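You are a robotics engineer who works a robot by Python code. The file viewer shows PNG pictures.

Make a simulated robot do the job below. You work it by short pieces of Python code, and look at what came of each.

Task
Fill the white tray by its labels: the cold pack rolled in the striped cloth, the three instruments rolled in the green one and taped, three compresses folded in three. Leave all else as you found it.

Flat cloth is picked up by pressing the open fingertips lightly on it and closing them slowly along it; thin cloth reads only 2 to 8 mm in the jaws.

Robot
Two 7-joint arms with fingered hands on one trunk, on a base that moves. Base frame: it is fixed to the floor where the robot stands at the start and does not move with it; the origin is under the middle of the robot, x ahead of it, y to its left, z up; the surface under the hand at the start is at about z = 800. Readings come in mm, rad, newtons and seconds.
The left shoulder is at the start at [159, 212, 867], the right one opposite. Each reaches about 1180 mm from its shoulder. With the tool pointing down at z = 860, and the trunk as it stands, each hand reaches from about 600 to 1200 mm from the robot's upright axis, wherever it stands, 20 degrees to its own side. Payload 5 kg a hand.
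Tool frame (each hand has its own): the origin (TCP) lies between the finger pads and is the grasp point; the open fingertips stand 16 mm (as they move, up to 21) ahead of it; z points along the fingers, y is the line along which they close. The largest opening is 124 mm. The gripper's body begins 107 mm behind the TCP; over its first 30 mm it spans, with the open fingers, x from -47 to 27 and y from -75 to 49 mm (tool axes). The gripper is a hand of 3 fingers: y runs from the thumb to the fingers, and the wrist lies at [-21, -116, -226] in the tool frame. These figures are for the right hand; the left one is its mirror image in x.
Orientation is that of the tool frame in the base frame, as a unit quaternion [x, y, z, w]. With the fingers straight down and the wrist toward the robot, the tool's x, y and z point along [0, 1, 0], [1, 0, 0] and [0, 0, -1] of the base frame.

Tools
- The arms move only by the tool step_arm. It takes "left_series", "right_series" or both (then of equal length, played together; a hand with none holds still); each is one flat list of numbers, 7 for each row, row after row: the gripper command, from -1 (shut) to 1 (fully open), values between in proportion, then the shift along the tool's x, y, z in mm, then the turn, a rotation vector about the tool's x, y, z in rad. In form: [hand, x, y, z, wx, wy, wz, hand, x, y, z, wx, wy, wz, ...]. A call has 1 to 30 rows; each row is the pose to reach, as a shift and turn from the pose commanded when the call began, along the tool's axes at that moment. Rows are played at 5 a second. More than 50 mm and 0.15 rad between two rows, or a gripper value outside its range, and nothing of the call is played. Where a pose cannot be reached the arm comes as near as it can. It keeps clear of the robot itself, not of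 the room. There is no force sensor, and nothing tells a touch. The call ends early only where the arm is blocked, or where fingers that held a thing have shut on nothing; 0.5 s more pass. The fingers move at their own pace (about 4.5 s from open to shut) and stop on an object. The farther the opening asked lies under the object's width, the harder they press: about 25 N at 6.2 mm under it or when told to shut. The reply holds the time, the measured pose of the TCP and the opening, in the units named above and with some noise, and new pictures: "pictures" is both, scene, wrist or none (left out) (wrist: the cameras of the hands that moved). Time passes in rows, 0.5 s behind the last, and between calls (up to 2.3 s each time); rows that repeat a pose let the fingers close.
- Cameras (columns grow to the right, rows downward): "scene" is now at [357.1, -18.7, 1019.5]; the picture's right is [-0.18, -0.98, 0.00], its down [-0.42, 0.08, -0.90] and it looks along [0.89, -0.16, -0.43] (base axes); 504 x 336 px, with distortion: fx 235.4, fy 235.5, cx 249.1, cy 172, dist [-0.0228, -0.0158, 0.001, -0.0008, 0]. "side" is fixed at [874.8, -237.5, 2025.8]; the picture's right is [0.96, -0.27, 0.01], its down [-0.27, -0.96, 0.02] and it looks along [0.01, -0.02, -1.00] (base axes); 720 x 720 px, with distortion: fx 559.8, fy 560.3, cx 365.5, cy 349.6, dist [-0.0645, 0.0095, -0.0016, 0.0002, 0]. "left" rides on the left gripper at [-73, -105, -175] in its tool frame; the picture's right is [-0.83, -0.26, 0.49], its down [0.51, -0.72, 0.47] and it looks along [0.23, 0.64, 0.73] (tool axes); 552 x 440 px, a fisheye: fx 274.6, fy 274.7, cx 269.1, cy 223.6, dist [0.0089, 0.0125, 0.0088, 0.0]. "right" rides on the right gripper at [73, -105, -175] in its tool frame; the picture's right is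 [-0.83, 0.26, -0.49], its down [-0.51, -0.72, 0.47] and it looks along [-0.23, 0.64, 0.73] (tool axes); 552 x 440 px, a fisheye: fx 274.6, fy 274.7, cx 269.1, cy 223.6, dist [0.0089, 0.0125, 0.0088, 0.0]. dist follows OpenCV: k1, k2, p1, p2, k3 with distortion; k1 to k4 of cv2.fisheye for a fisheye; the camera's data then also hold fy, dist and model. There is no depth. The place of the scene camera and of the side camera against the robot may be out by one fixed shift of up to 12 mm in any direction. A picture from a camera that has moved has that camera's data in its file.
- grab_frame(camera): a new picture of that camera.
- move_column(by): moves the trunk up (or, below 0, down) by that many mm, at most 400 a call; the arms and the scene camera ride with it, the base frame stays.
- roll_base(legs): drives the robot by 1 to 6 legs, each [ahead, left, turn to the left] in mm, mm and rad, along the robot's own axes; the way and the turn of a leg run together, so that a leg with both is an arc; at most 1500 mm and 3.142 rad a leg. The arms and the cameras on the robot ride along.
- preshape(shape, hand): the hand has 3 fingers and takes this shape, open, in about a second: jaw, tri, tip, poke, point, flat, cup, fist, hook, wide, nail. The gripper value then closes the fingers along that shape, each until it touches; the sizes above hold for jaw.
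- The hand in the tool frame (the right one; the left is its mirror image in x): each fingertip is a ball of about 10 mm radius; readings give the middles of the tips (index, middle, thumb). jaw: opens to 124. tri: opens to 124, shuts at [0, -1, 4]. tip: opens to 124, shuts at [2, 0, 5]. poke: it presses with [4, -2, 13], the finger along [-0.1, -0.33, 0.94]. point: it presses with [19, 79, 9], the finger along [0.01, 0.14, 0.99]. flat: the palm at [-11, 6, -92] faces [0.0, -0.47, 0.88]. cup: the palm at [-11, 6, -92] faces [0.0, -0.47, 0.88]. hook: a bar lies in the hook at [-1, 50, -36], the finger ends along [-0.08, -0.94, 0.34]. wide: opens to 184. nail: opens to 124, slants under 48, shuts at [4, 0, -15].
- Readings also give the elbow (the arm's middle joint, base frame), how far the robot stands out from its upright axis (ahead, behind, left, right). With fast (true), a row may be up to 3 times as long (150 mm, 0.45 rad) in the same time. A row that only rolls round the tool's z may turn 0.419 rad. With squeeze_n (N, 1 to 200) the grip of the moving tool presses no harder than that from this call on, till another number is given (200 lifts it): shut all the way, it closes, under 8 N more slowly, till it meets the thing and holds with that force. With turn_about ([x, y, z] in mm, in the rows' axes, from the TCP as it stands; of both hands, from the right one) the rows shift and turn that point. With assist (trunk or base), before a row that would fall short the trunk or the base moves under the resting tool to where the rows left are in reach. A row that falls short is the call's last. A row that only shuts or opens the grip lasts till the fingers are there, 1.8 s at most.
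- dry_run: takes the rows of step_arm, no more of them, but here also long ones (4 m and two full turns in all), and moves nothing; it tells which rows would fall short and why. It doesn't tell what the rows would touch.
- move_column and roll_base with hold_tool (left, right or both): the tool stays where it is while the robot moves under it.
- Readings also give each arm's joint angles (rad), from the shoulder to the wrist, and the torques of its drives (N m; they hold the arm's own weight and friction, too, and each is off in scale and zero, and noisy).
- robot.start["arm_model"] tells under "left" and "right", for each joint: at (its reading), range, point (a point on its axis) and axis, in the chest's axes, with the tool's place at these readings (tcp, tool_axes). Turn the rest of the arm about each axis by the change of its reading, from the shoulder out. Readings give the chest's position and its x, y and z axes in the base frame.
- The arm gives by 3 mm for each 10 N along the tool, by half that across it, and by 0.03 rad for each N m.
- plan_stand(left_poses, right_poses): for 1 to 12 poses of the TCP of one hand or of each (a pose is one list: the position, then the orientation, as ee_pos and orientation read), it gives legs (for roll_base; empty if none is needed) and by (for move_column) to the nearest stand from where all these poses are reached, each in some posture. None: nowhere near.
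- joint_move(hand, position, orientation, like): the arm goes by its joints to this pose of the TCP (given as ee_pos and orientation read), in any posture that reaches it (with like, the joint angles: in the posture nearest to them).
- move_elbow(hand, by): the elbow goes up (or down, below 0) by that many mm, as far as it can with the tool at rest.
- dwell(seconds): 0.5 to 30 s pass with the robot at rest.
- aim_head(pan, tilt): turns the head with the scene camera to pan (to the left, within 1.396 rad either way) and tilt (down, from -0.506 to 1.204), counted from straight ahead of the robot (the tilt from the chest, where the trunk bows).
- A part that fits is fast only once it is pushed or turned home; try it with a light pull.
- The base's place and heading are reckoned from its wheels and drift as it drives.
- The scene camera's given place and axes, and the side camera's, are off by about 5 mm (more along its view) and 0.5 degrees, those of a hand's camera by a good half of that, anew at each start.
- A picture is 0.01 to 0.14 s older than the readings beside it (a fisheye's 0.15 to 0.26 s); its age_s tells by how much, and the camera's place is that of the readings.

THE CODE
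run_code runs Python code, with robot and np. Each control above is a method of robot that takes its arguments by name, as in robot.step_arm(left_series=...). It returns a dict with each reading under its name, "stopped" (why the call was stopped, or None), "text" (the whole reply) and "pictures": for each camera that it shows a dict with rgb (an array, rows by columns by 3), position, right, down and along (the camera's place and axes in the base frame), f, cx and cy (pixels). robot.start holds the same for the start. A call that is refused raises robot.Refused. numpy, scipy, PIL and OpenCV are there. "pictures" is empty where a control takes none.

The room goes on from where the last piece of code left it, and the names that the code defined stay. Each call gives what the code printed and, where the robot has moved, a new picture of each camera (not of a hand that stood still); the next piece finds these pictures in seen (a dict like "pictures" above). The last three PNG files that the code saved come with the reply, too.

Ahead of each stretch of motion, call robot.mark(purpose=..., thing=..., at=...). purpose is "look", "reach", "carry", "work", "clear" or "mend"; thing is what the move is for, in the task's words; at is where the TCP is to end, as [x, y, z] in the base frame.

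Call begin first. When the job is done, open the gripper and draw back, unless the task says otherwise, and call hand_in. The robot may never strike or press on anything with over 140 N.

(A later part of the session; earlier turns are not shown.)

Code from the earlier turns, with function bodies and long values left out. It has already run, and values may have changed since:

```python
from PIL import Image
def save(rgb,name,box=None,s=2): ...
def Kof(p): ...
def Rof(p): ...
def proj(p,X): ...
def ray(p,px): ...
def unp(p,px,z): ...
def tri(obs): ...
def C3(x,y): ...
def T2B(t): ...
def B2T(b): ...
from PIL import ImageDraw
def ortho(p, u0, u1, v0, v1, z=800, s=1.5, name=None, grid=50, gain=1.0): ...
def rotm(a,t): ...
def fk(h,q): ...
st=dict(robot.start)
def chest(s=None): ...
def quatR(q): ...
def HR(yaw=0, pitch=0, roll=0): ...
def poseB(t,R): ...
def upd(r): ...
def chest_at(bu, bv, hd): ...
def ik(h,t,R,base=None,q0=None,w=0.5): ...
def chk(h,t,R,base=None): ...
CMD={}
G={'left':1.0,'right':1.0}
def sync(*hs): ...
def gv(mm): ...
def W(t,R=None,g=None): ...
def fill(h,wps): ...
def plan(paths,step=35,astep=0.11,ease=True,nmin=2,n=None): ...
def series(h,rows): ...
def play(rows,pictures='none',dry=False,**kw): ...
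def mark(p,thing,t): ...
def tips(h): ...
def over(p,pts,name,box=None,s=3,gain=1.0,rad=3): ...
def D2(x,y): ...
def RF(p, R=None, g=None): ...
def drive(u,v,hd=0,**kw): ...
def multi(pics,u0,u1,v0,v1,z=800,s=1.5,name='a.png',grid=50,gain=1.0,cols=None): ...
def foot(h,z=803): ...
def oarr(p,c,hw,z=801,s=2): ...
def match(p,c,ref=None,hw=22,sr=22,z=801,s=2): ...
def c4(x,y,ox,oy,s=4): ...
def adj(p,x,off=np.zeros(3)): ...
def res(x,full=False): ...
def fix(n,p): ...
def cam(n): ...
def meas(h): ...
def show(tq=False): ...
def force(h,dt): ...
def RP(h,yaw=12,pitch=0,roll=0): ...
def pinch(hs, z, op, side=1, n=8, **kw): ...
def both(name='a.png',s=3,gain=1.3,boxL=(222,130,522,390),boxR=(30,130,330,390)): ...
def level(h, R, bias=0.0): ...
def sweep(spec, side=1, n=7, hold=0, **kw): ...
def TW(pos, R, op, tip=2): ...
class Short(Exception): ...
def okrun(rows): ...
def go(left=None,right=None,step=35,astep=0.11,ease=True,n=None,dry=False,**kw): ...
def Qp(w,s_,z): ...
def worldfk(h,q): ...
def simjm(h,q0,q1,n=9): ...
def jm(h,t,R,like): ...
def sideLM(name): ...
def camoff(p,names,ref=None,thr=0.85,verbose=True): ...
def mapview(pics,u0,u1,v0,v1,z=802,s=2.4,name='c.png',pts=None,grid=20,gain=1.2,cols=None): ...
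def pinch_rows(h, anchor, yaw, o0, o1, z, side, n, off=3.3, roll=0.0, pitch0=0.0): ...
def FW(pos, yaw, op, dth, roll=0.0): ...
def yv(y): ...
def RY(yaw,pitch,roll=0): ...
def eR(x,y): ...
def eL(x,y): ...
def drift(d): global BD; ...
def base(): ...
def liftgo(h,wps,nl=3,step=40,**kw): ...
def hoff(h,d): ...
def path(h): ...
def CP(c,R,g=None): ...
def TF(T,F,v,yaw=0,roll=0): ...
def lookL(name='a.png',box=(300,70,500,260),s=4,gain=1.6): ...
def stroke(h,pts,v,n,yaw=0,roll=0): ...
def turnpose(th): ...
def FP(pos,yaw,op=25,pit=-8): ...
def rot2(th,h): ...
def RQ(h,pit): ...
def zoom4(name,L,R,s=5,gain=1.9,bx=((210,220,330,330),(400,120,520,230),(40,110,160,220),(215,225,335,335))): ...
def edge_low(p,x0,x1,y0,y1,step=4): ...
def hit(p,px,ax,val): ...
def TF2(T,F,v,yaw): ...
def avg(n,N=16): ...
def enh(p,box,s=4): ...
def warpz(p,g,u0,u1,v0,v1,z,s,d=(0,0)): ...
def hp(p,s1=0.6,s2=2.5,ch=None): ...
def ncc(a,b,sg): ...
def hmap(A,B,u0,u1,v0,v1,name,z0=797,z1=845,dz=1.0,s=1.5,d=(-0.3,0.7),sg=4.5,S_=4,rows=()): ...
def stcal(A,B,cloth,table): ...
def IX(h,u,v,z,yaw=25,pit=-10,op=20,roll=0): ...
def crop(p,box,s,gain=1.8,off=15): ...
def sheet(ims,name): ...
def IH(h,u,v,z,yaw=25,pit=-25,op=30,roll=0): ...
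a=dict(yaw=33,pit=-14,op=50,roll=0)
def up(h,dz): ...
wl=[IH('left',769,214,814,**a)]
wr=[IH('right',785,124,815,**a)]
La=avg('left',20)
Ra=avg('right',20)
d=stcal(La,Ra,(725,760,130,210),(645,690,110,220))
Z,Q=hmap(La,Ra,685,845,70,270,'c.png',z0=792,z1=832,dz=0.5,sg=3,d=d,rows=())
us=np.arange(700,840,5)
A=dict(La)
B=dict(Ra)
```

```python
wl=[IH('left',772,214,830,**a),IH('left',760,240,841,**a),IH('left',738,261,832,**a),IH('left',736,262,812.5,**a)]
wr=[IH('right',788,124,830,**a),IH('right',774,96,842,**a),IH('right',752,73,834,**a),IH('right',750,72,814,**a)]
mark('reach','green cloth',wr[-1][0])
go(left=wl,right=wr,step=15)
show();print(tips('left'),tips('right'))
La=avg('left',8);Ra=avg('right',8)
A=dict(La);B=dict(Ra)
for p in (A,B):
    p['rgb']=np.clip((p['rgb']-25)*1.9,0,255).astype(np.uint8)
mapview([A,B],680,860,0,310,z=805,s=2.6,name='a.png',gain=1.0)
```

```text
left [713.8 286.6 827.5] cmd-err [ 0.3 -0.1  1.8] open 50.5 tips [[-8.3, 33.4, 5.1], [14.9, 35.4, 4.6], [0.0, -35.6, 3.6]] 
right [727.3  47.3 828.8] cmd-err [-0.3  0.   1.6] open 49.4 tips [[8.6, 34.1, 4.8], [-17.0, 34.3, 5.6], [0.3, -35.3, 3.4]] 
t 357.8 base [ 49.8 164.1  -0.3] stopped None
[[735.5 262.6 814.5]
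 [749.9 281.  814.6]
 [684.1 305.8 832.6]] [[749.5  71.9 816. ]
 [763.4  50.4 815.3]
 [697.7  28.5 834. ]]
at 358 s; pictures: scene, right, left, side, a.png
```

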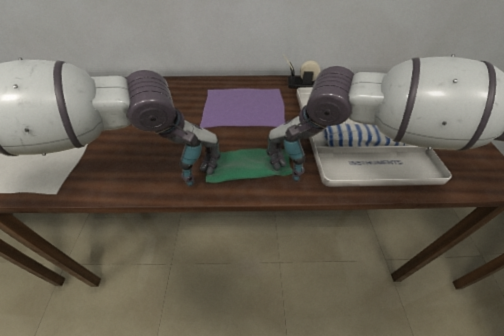

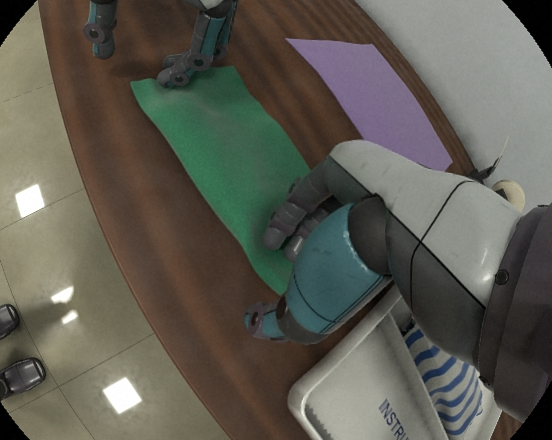

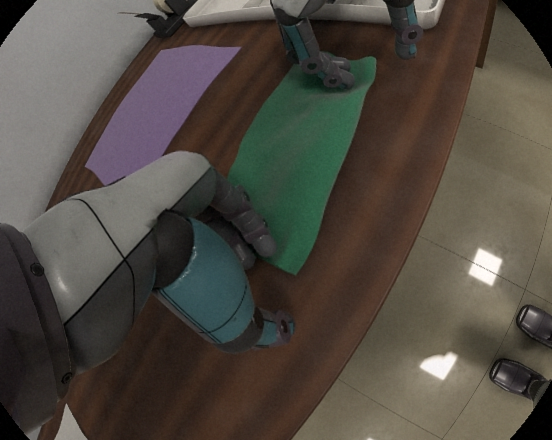

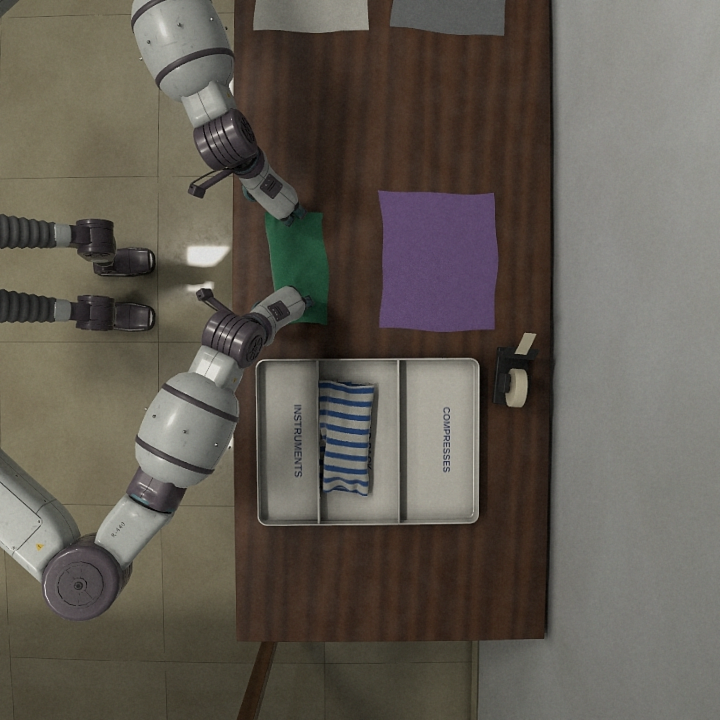

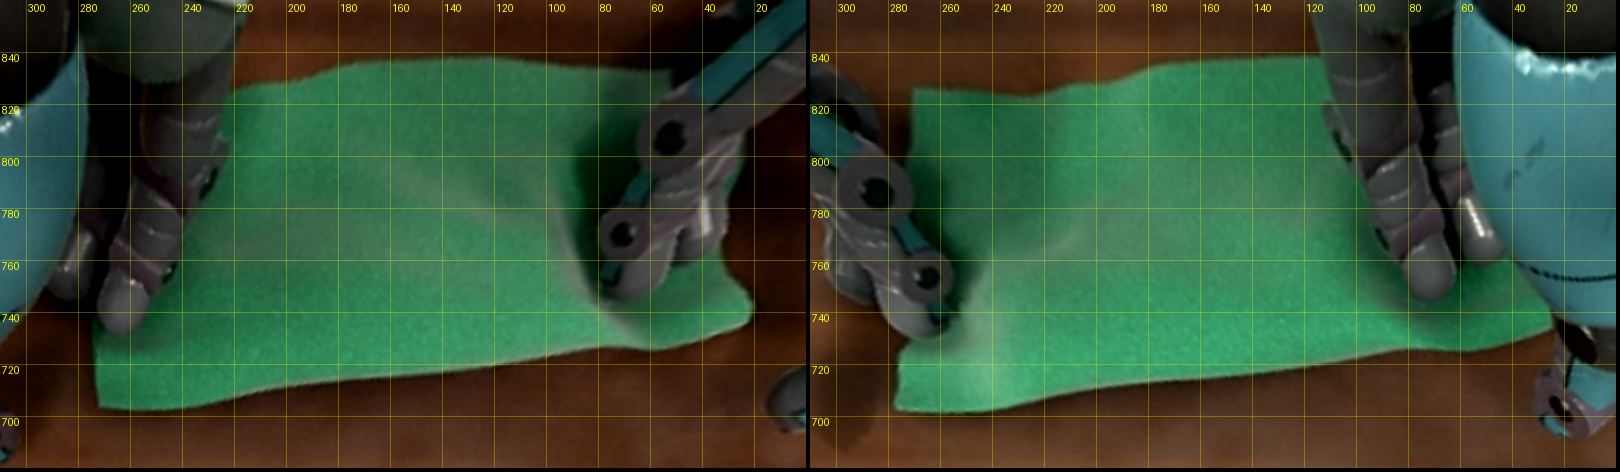

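```python
wl=[IH('left',740,262,811,**a),IH('left',846,262,811,**a)]
wr=[IH('right',753,72,812.5,**a),IH('right',838,71,812.5,**a)]
mark('work','green cloth',wr[-1][0])
go(left=wl,right=wr,step=14)
show();print(tips('left'),tips('right'))
La=avg('left',8);Ra=avg('right',8)
A=dict(La);B=dict(Ra)
for p in (A,B):
    p['rgb']=np.clip((p['rgb']-25)*1.9,0,255).astype(np.uint8)
mapview([A,B],770,970,0,310,z=805,s=2.6,name='a.png',gain=1.0)
```

```text
left [823.3 285.6 827.5] cmd-err [-0.3 -1.1  3.3] open 50.5 tips [[-9.1, 34.6, 4.9], [14.9, 35.4, 4.6], [0.0, -35.6, 3.6]] 
right [814.5  46.8 828.6] cmd-err [-1.1  0.5  2.9] open 50.5 tips [[8.6, 34.1, 4.8], [-15.3, 35.0, 4.5], [0.3, -35.3, 3.4]] 
t 360.2 base [ 49.8 164.1  -0.3] stopped None
[[845.5 260.2 814.5]
 [859.3 279.9 814.6]
 [793.6 304.9 832.6]] [[836.6  71.4 815.8]
 [850.5  51.9 815.9]
 [784.9  27.9 833.8]]
at 360 s; pictures: scene, right, left, side, a.png
```

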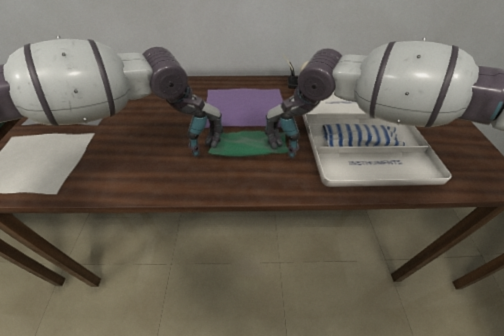

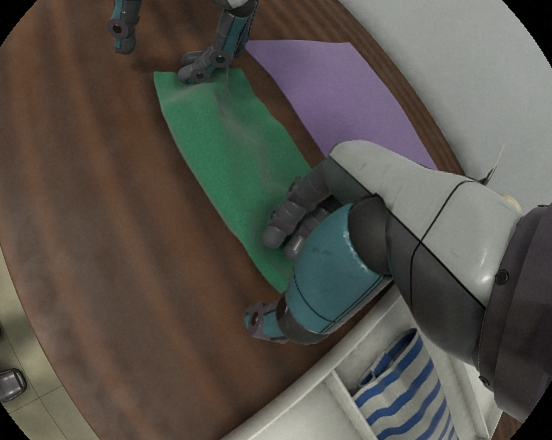

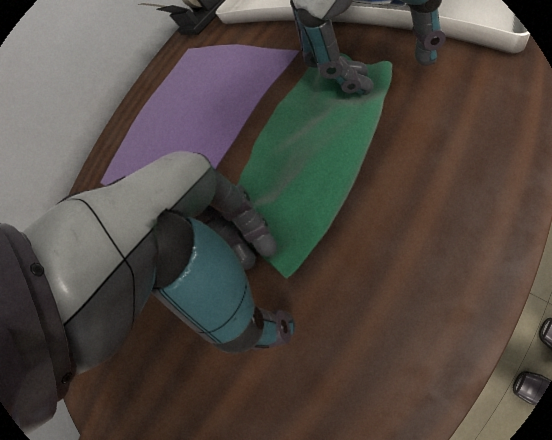

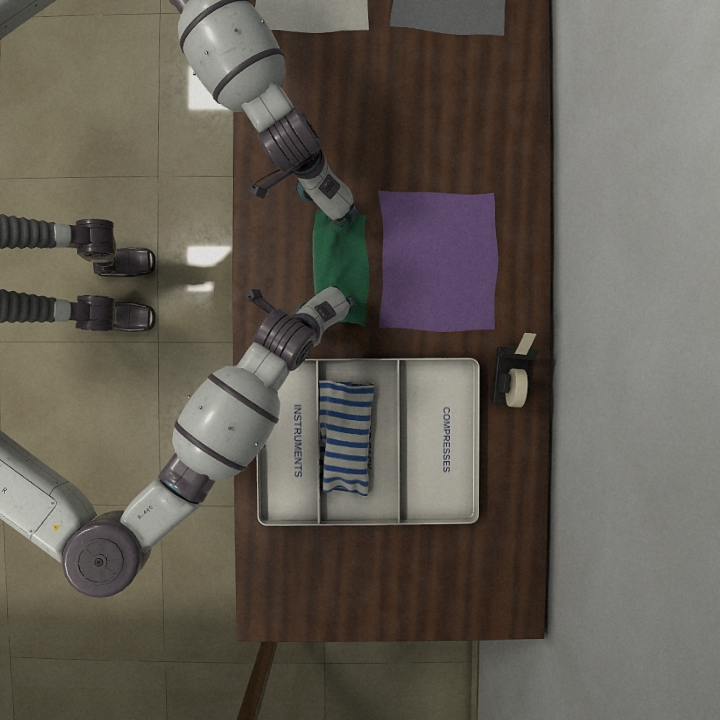

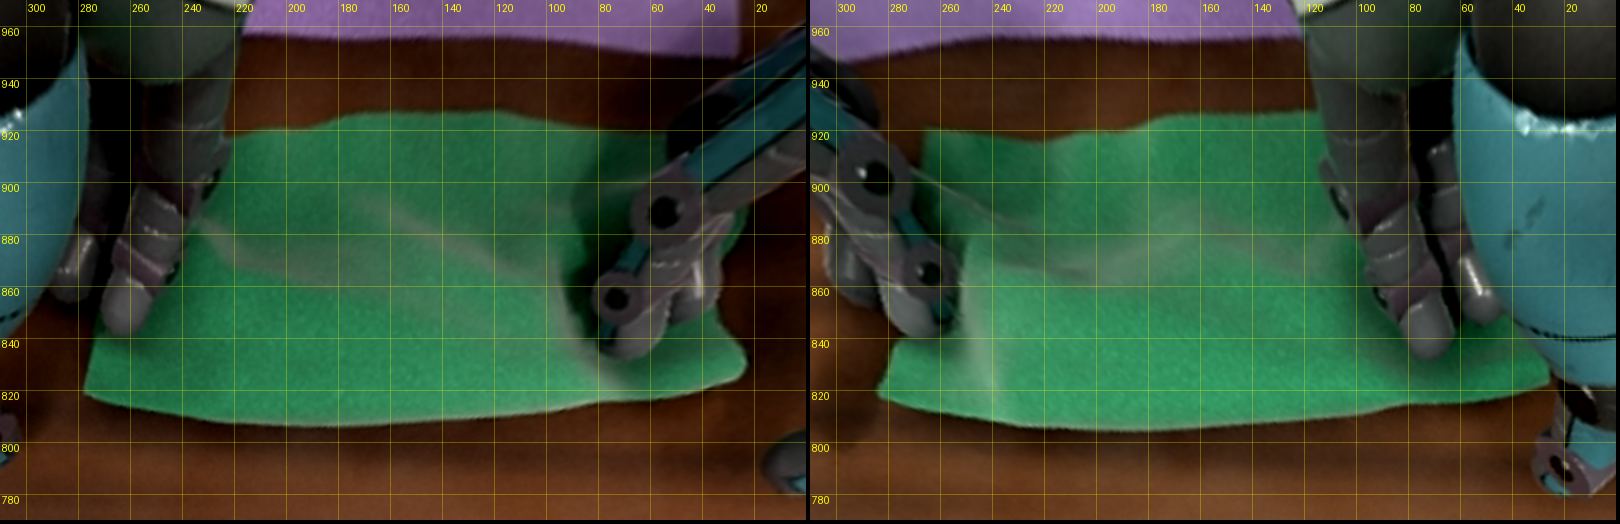

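```python
wl=[up('left',20),W([800,330,880],HR(-42,-8),gv(50)),W([760,380,900],HR(-50,0),gv(50))]
wr=[up('right',20),W([828,100,870],HR(18,6),gv(80)),W([840,168,860],HR(0,28),gv(110))]
go(left=wl,right=wr,dry=True)
mark('reach','green cloth',wr[-1][0])
go(left=wl,right=wr,step=30)
r=upd(robot.preshape(shape='flat',hand='right'));G['right']=1;sync('right')
print(r['text']);show();print(tips('right'))
L=cam('left');Rr=cam('right');Sc=cam('scene')
sheet([crop(L,(150,0,552,330),2.2,1.5,5),crop(Sc,(170,40,370,220),4,1.5,5)],'a.png')
```

```text
dry 11 every row is in reach
t: 364.1
left_ee_pos: [827.2, 163.1, 897.7]
left_orientation: [0.977, 0.214, 0.0, 0.001]
left_opening: 50.5
left_shape: jaw
left_fingertips: [[-9.1, 34.6, 4.9], [14.9, 35.4, 4.6], [0.0, -35.6, 3.6]]
left_joint angles: [2.086, 1.096, -1.642, 1.951, 1.527, -0.834, -0.014]
left_joint torques: [32.25, 0.06, 17.61, 1.25, 0.27, 1.3, -0.13]
left_elbow: [577.2, 659.8, 1164.0]
right_ee_pos: [851.8, -65.1, 856.9]
right_orientation: [0.771, 0.589, 0.148, 0.193]
right_opening: 118.9
right_shape: flat
right_fingertips: [[16.2, 116.4, -29.8], [-14.8, 128.3, -21.4], [60.1, 64.0, -56.3]]
right_joint angles: [1.864, 0.6, -1.663, 1.991, 0.127, -1.375, 1.621]
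right_joint torques: [37.0, 3.37, 18.92, 3.4, -1.67, -0.15, -0.15]
right_elbow: [434.1, -415.0, 1067.0]
trunk travel left (down, up): [-370.0, 194.0]
robot x, y, heading: [89.6, 149.6, -0.275]
stands out: [900.0, 280.0, 700.0, 530.0]
chest position: [153.5, 132.9, 1186.2]
chest axes: [[0.8212, -0.2289, -0.5228], [0.2685, 0.9633, 0.0], [0.5036, -0.1403, 0.8525]]
head pan, tilt: [0.002, 0.848]
left [759.9 379.3 901. ] cmd-err [-0.1 -0.7  1. ] open 50.5 tips [[-9.1, 34.6, 4.9], [14.9, 35.4, 4.6], [0.0, -35.6, 3.6]] 
right [839.4 168.8 860. ] cmd-err [0. 0. 0.] open 118.9 tips [[16.2, 116.4, -29.8], [-14.8, 128.3, -21.4], [60.1, 64.0, -56.3]] 
t 364.1 base [ 49.9 164.1  -0.3] stopped None
[[927.9 185.3 941.2]
 [942.5 154.4 939.4]
 [869.  229.  939.9]]
at 364 s; pictures: scene, right, left, side, a.png
```

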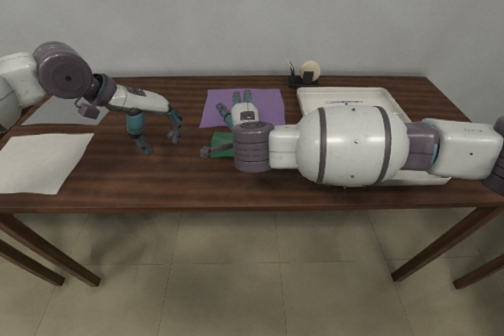

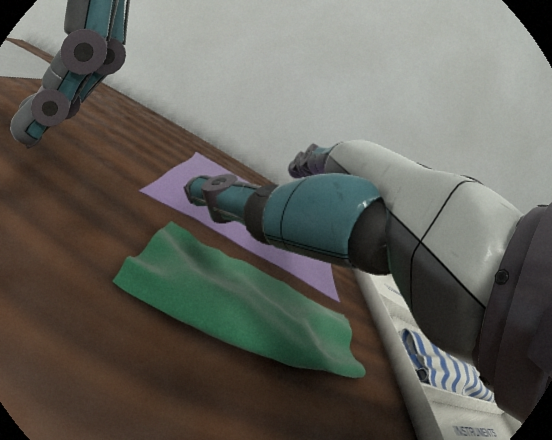

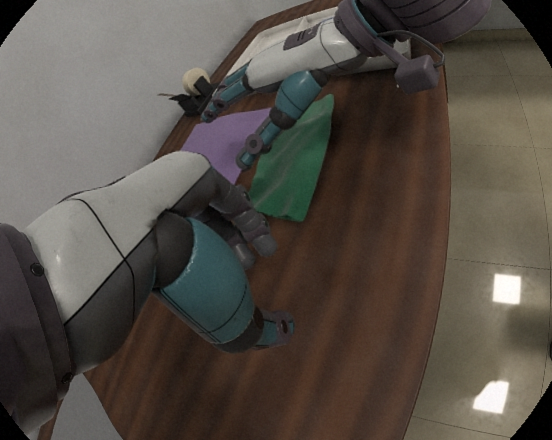

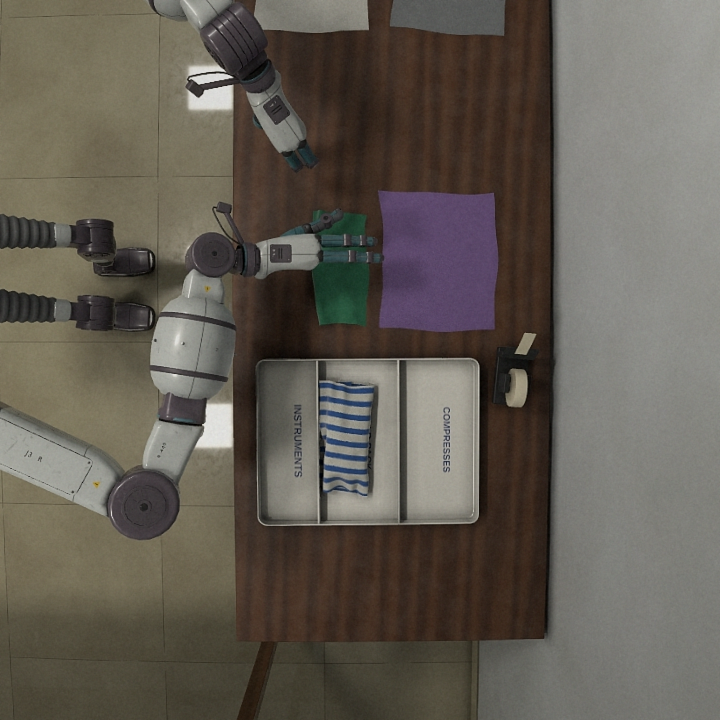

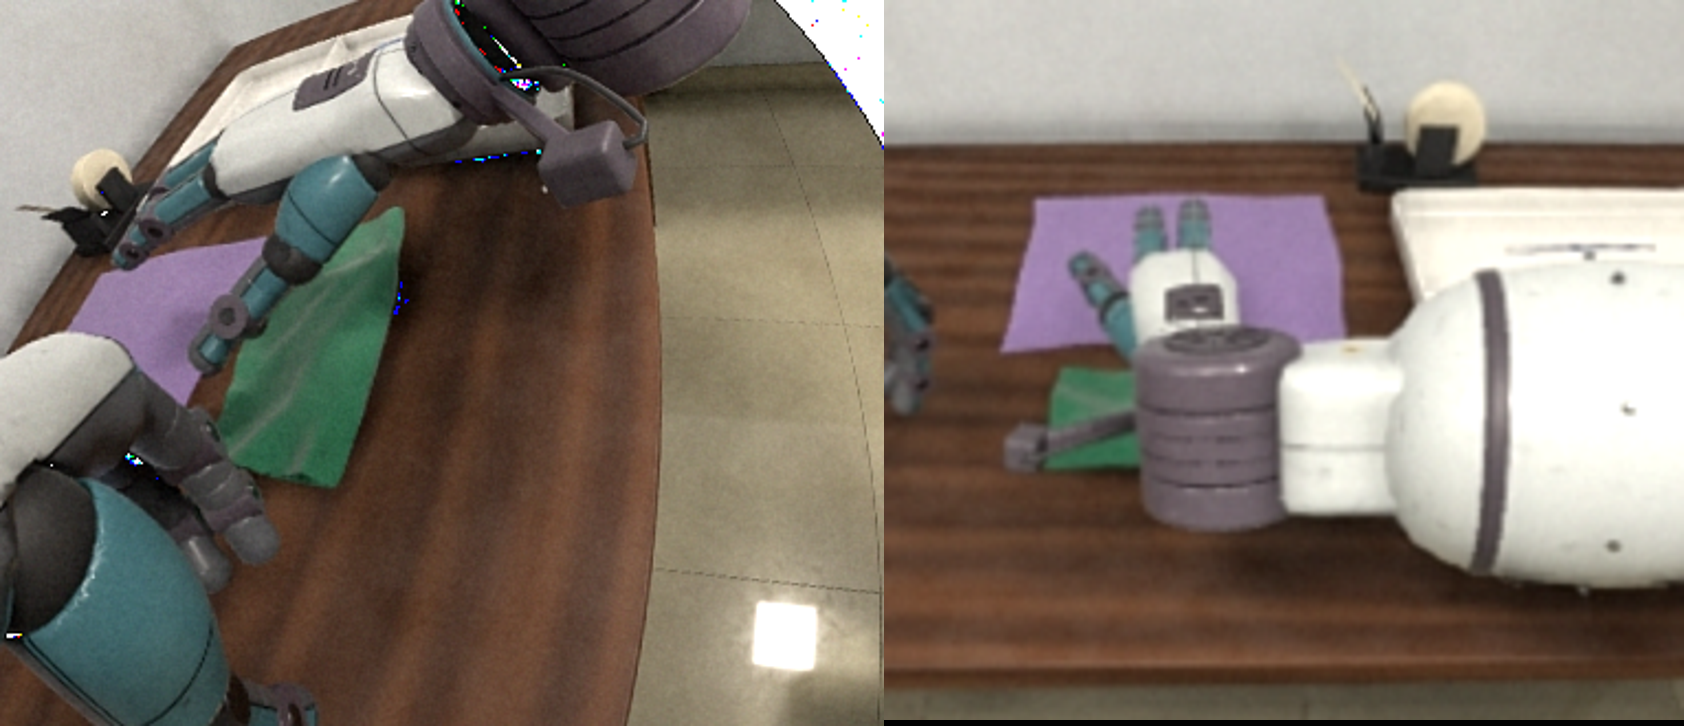

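```python
La=avg('left',10);Ra=avg('right',10);Sd=avg('side',10);Sc=avg('scene',10)
def crop(p,box,s,gain=1.8,off=15,grid=0):
    im=Image.fromarray(np.clip((p['rgb'].astype(float)-off)*gain,0,255).astype(np.uint8)).crop(box);im=im.resize((int(im.width*s),int(im.height*s)),Image.BICUBIC)
    if grid:
        D=ImageDraw.Draw(im,'RGBA')
        for x in range((box[0]//grid+1)*grid,box[2],grid): D.line([((x+.5-box[0])*s,0),((x+.5-box[0])*s,im.height)],fill=(255,255,0,60));D.text(((x+.5-box[0])*s+2,2),str(x),fill=(255,255,0))
        for y in range((box[1]//grid+1)*grid,box[3],grid): D.line([(0,(y+.5-box[1])*s),(im.width,(y+.5-box[1])*s)],fill=(255,255,0,60));D.text((2,(y+.5-box[1])*s),str(y),fill=(255,255,0))
    return im
sheet([crop(La,(190,0,380,180),4.6,1.8,5,20),crop(Sd,(230,190,400,280),4.6,1.8,5,20)],'a.png')
sheet([crop(Ra,(170,120,520,400),3.2,1.8,5,20)],'b.png')
print(B2T(La['position']),B2T(Ra['position']))
```

```text
[ 635.7  411.4 1079.3] [663.9 241.5 965.5]
at 364 s; pictures: a.png, b.png
```

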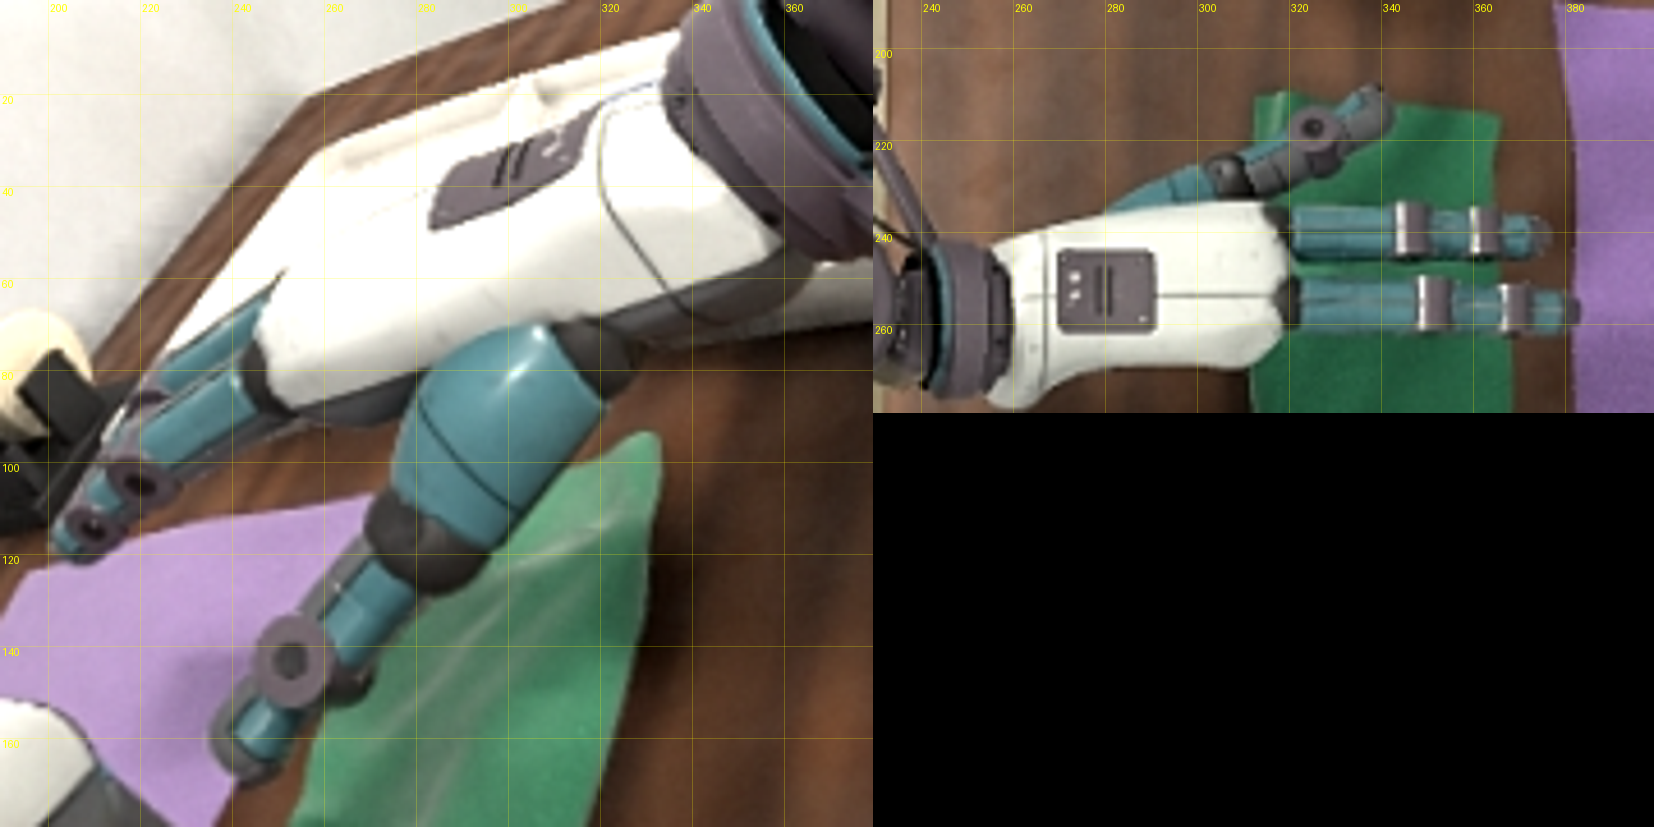

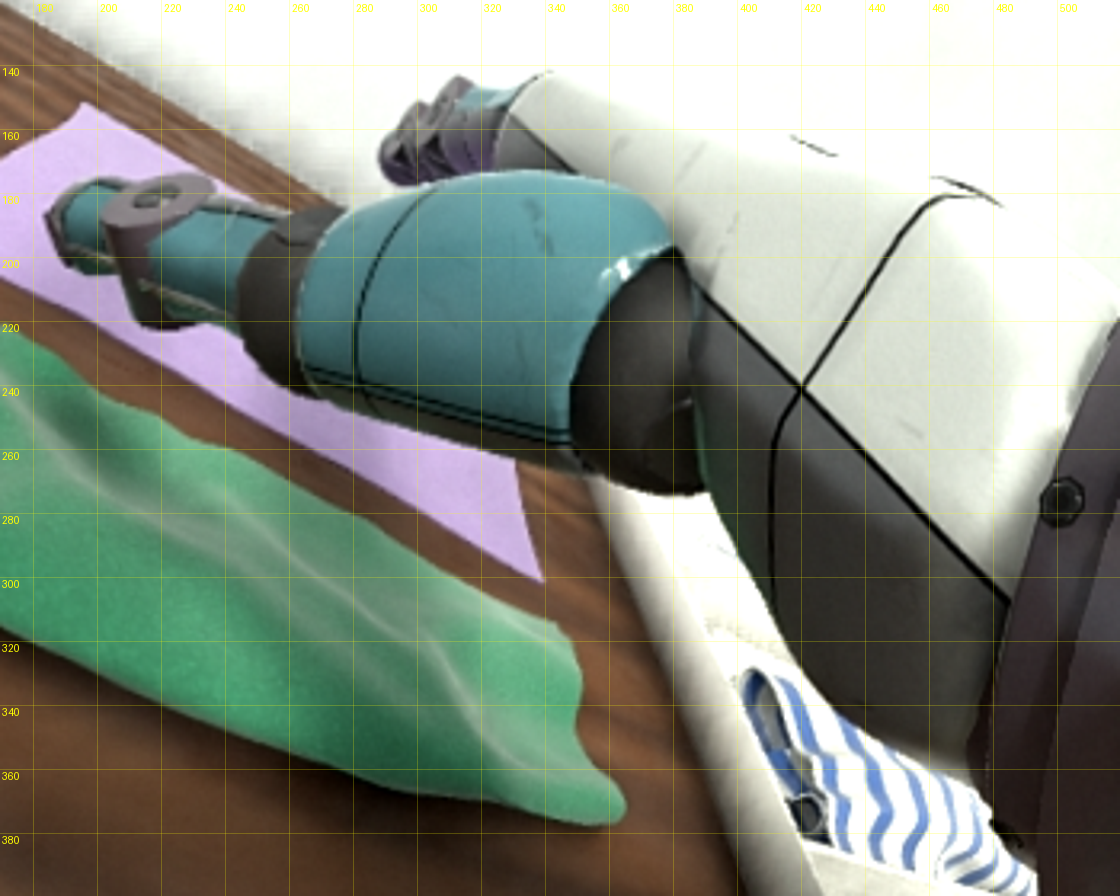

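```python
def T3(*obs):
    X,e=tri(list(obs));return np.round(B2T(X),1),[x.tolist() for x in e]
print('thumb base',T3((La,(315,81)),(Ra,(374,235))))
print('thumb mcp',T3((La,(283,116)),(Ra,(273,214))))
print('thumb mcp s',T3((La,(283,116)),(Sd,(307,228))))
print('thumb ip top',T3((La,(253,143)),(Ra,(219,182))))
print('thumb tip',T3((La,(244,161)),(Ra,(200,190))))
print('idx pip side',T3((La,(219.5,105)),(Sd,(346,233))))
print('idx dip side',T3((La,(209,114)),(Sd,(362,234))))
print('idx mcp',T3((La,(249,83)),(Sd,(317,240))))
for px in ((219.5,105),(209,114)): print(hit(La,px,1,196).round(1))
print(hit(La,(249,83),1,184).round(1),hit(La,(206,116),1,185).round(1))
print('under',[hit(La,px,1,184).round(1).tolist() for px in((250,93),(240,99),(230,105),(218,114),(208,122),(265,92))])
print('cam housing',[hit(cam('left'),px,1,250).round(1).tolist() for px in((397,86),(403,93),(436,86))])
```

```text
thumb base (array([754.4, 184.3, 944.9]), [[0.3, -4.3], [-11.2, 1.7]])
thumb mcp (array([799.7, 207.2, 917.8]), [[0.1, 0.3], [0.6, -0.3]])
thumb mcp s (array([800.6, 211.8, 920.3]), [[-2.9, 1.6], [-1.5, 1.1]])
thumb ip top (array([831.1, 239.2, 909.1]), [[1.5, 2.5], [4.5, -2.7]])
thumb tip (array([854.2, 247.8, 888.7]), [[1.9, 2.8], [4.7, -3.1]])
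idx pip side (array([880.6, 198.4, 947.7]), [[-0.6, 0.4], [-0.3, 0.3]])
idx dip side (array([910.9, 197.5, 938. ]), [[-1.2, 0.8], [-0.6, 0.8]])
idx mcp (array([827.9, 185.3, 958.6]), [[1.9, -1.2], [1.0, -0.9]])
[882.  196.  946.5]
[909.7 196.  937.7]
[832.3 184.  957.2] [931.9 185.  928.6]
under [[840.2, 184.0, 943.7], [859.3, 184.0, 939.2], [880.1, 184.0, 934.5], [910.1, 184.0, 925.6], [939.3, 184.0, 916.6], [820.6, 184.0, 939.8]]
cam housing [[665.4, 250.0, 966.6], [662.5, 250.0, 960.3], [639.2, 250.0, 964.4]]
at 364 s; pictures: none, as the robot has not moved
```

```python
r=robot.grab_frame(camera='side');print(r['text'][:1500]);print([k for k in r.keys()])
print(T3((La,(244,161)),(Sd,(337,214))),T3((Ra,(200,190)),(Sd,(337,214))))
print(T3((La,(206,116)),(Sd,(372,241))),T3((Ra,(297,168)),(Sd,(372,241))))
```

```text
taken
['stopped', 'text', 'taken', 'pictures']
(array([860. , 246.1, 890.3]), [[-1.9, 1.2], [-0.9, 1.0]]) (array([861.5, 250.1, 881.5]), [[-0.0, -0.0], [-0.0, 0.0]])
(array([931.4, 186.3, 929.2]), [[-0.4, 0.3], [-0.2, 0.3]]) (array([931.4, 184.8, 926.5]), [[-1.8, -1.8], [-0.3, 1.3]])
at 364 s; pictures: none, as the robot has not moved
```

```python
w=W([842,168,830],HR(0,28),1.0)
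mark('reach','green cloth',[842,168,750])
go(right=[w],n=3)
show();print(tips('right'));print(st['right_shape'])
La=avg('left',4);Ra=avg('right',4);Sd=avg('side',4)
sheet([crop(La,(190,0,420,220),3.8,1.8,5,20),crop(Ra,(170,120,420,340),3.4,1.8,5,20)],'a.png')
```

```text
left [759.9 379.3 901. ] cmd-err [-0.1 -0.7  1. ] open 50.5 tips [[-9.1, 34.6, 4.9], [14.9, 35.4, 4.6], [0.0, -35.6, 3.6]] 
right [841.2 167.2 830.8] cmd-err [-0.8 -0.8  0.8] open 0.0 tips [[16.3, 119.4, -30.2], [-14.3, 131.2, -23.6], [51.9, 69.2, -57.8]] 
t 365.9 base [ 49.9 164.1  -0.3] stopped None
[[932.3 183.  913.8]
 [945.6 152.3 913.6]
 [875.2 218.9 914.5]]
flat
at 366 s; pictures: scene, right, side, a.png
```

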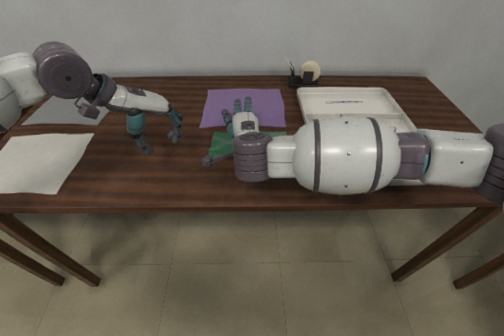

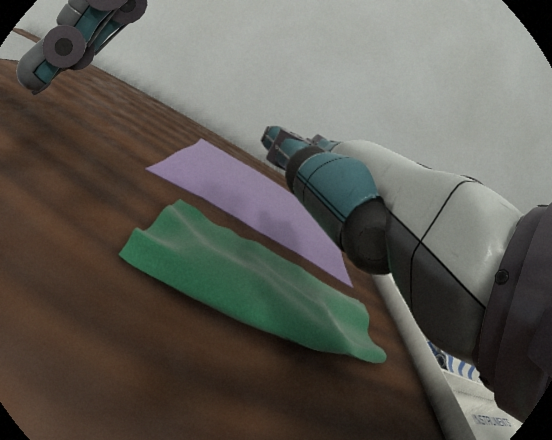

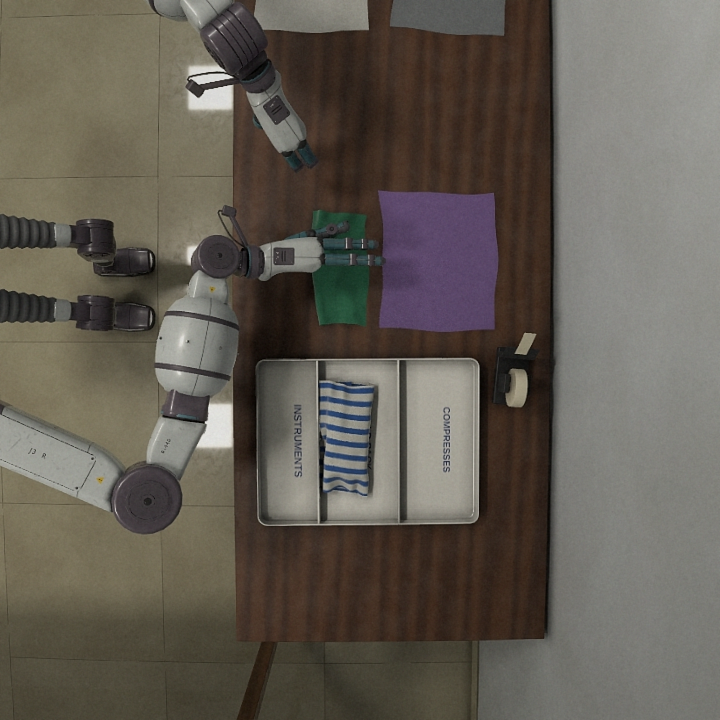

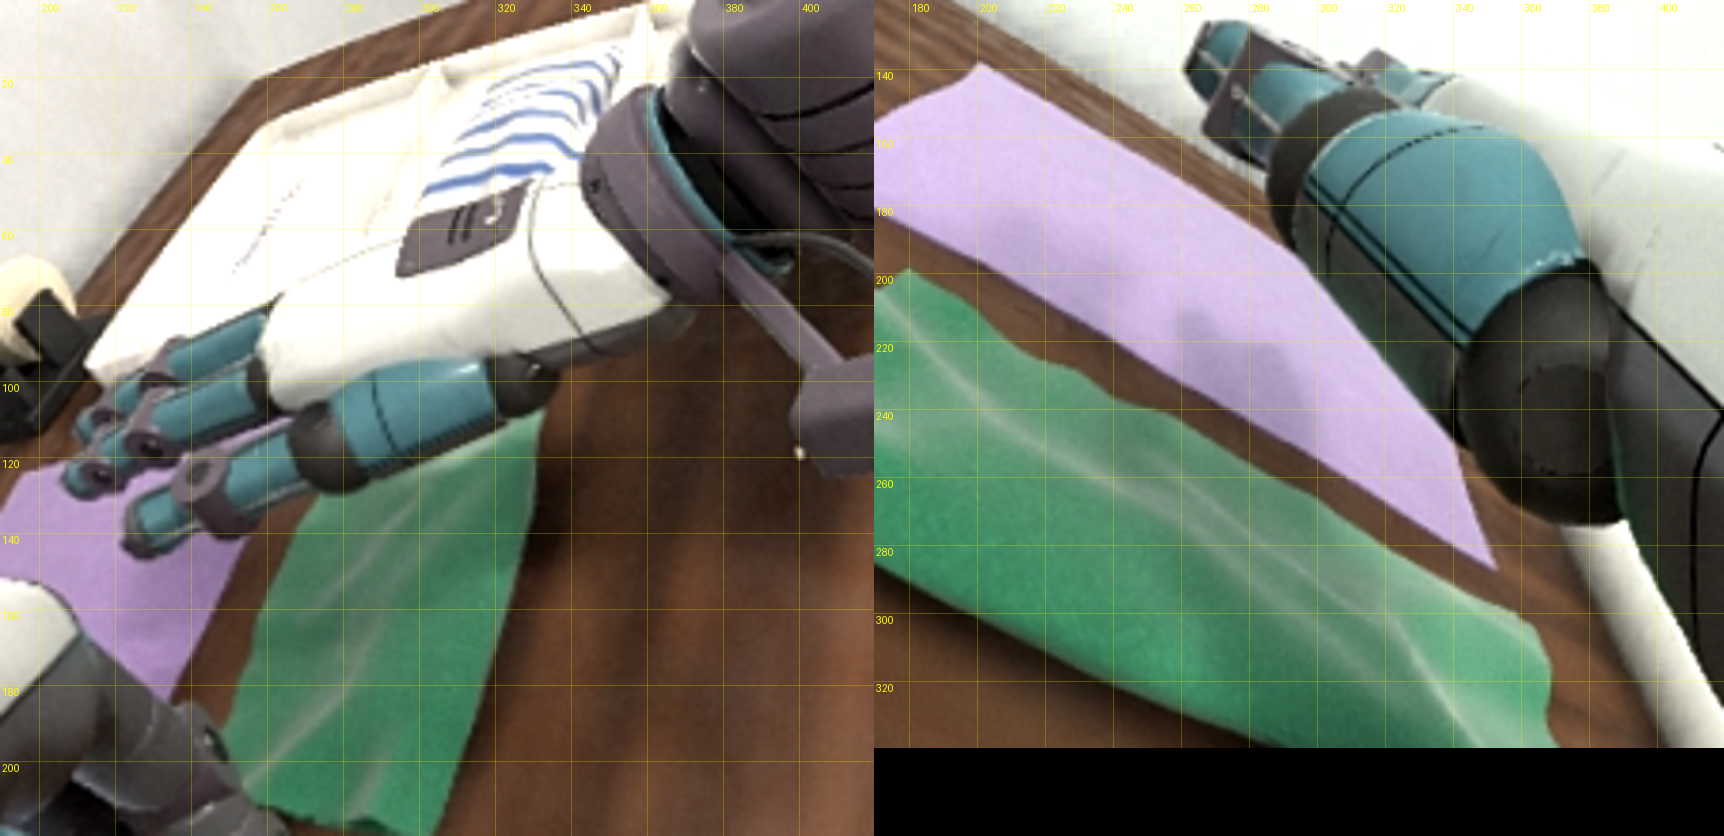

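```python
Rf=HR(-6,28)
ws=[W([885,146,790],HR(-4,28),1.0),W([898,140,762],Rf,1.0),W([900,140,747],Rf,1.0)]
go(right=ws+[W([700,140,743],Rf,1.0)],dry=True)
mark('reach','green cloth',ws[-1][0])
go(right=ws,step=18)
show(True);print(tips('right'),B2T(st['right_elbow']))
La=avg('left',4);Ra=avg('right',4)
sheet([crop(La,(190,40,420,260),3.8,1.8,5,20),crop(Ra,(150,80,420,300),3.4,2.2,5,20)],'a.png')
```

```text
dry 12 every row is in reach
left [759.9 379.3 901.1] cmd-err [-0.1 -0.7  1.1] open 50.5 tips [[-9.1, 34.6, 4.9], [14.9, 35.4, 4.6], [0.0, -35.6, 3.6]] tq [31.74, 0.14, 17.4, 1.14, 0.33, 1.34, -0.14]
right [899.7 138.5 747.8] cmd-err [-0.3 -1.5  0.8] open 0.0 tips [[16.3, 119.4, -30.2], [-14.3, 131.2, -23.6], [51.9, 69.2, -57.8]] tq [38.27, 2.56, 18.66, 3.6, -1.67, -0.35, -0.12]
t 368.0 base [ 49.9 164.1  -0.3] stopped None
[[ 992.5  145.   830.2]
 [1002.7  113.1  829.9]
 [ 939.4  186.5  831.1]] [ 527.1 -257.7 1014.2]
at 368 s; pictures: scene, right, side, a.png
```

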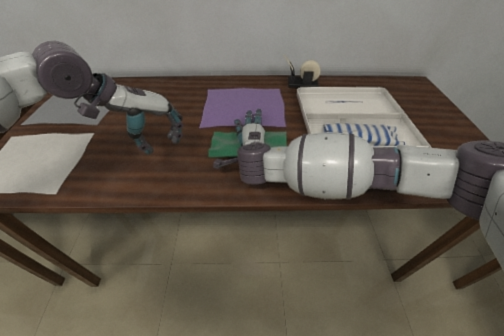

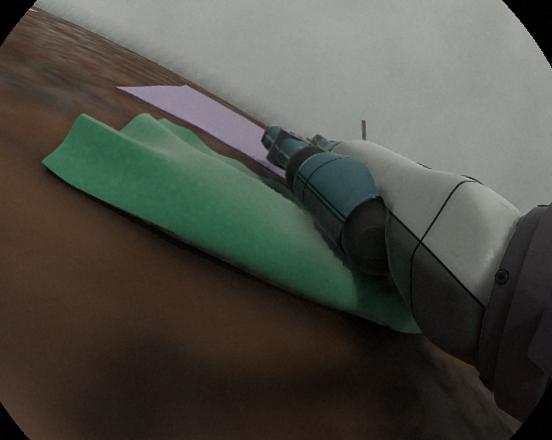

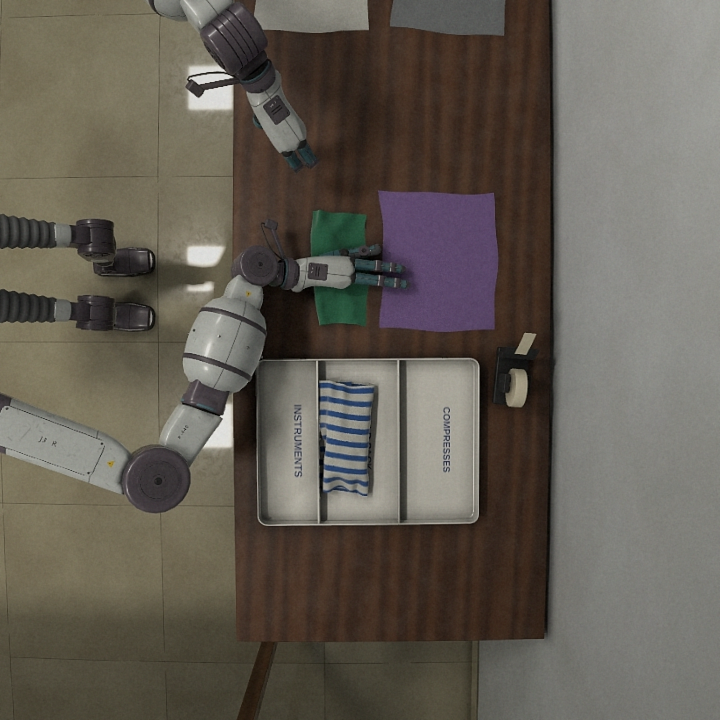

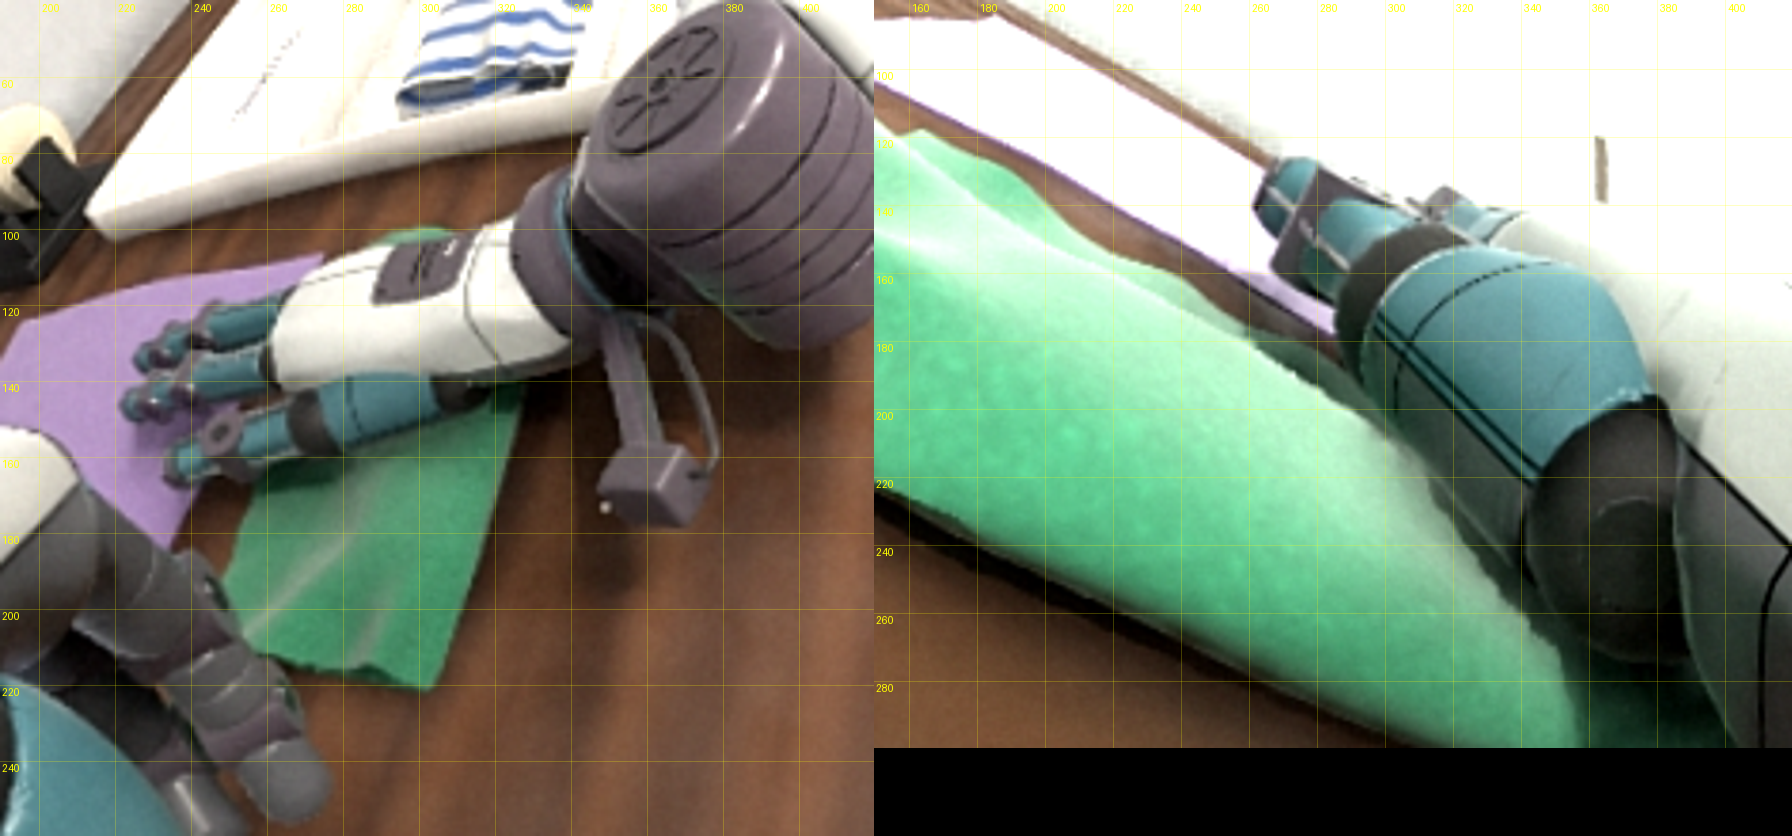

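```python
mark('work','green cloth',[800,140,742])
go(right=[W([899,140,743],Rf,1.0)],n=2)
show(True);e=(meas('right')[0]-CMD['right'][0])[2];print(e)
z0=743 if e>2.2 else 741.5
go(right=[W([885,140,z0],Rf,1.0),W([800,140,z0-1.5],Rf,1.0)],step=11)
show(True);print(tips('right'))
La=avg('left',4);Ra=avg('right',4);Sd=avg('side',6)
sheet([crop(La,(190,40,420,260),3.8,1.8,5,20),crop(Ra,(0,60,420,340),2.2,2.0,5,20)],'a.png')
A=dict(La);A['rgb']=np.clip(La['rgb']*1.6,0,255).astype(np.uint8);B=dict(Sd);B['rgb']=np.clip(Sd['rgb']*1.6,0,255).astype(np.uint8)
mapview([A,B],690,950,0,310,z=808,s=2.4,name='c.png',gain=1.0)
```

```text
left [759.6 379.4 901.1] cmd-err [-0.4 -0.6  1.1] open 50.5 tips [[-9.1, 34.6, 4.9], [14.9, 35.4, 4.6], [0.0, -35.6, 3.6]] tq [31.99, -0.04, 17.4, 1.13, 0.24, 1.28, -0.09]
right [898.3 139.1 745.8] cmd-err [-0.7 -0.9  2.8] open 0.0 tips [[16.3, 119.4, -30.2], [-14.3, 131.2, -23.6], [51.9, 69.2, -57.8]] tq [35.81, 3.9, 16.12, 3.8, -0.94, -0.31, -0.35]
t 368.9 base [ 49.9 164.1  -0.3] stopped None
2.845384873981402
left [759.5 379.4 901.3] cmd-err [-0.5 -0.6  1.3] open 50.5 tips [[-9.1, 34.6, 4.9], [14.9, 35.4, 4.6], [0.0, -35.6, 3.6]] tq [31.97, -0.17, 17.45, 1.4, 0.22, 1.26, -0.06]
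right [800.  139.8 746.4] cmd-err [ 0.  -0.2  4.9] open 0.0 tips [[16.3, 119.4, -30.2], [-14.3, 131.2, -23.6], [50.9, 68.5, -57.9]] tq [28.2, 4.1, 12.28, 4.74, -0.14, -0.51, -0.65]
t 371.5 base [ 49.9 164.1  -0.3] stopped None
[[893.5 145.3 828.1]
 [903.6 113.4 827.4]
 [839.7 186.  829.7]]
at 372 s; pictures: scene, right, side, a.png, c.png
```

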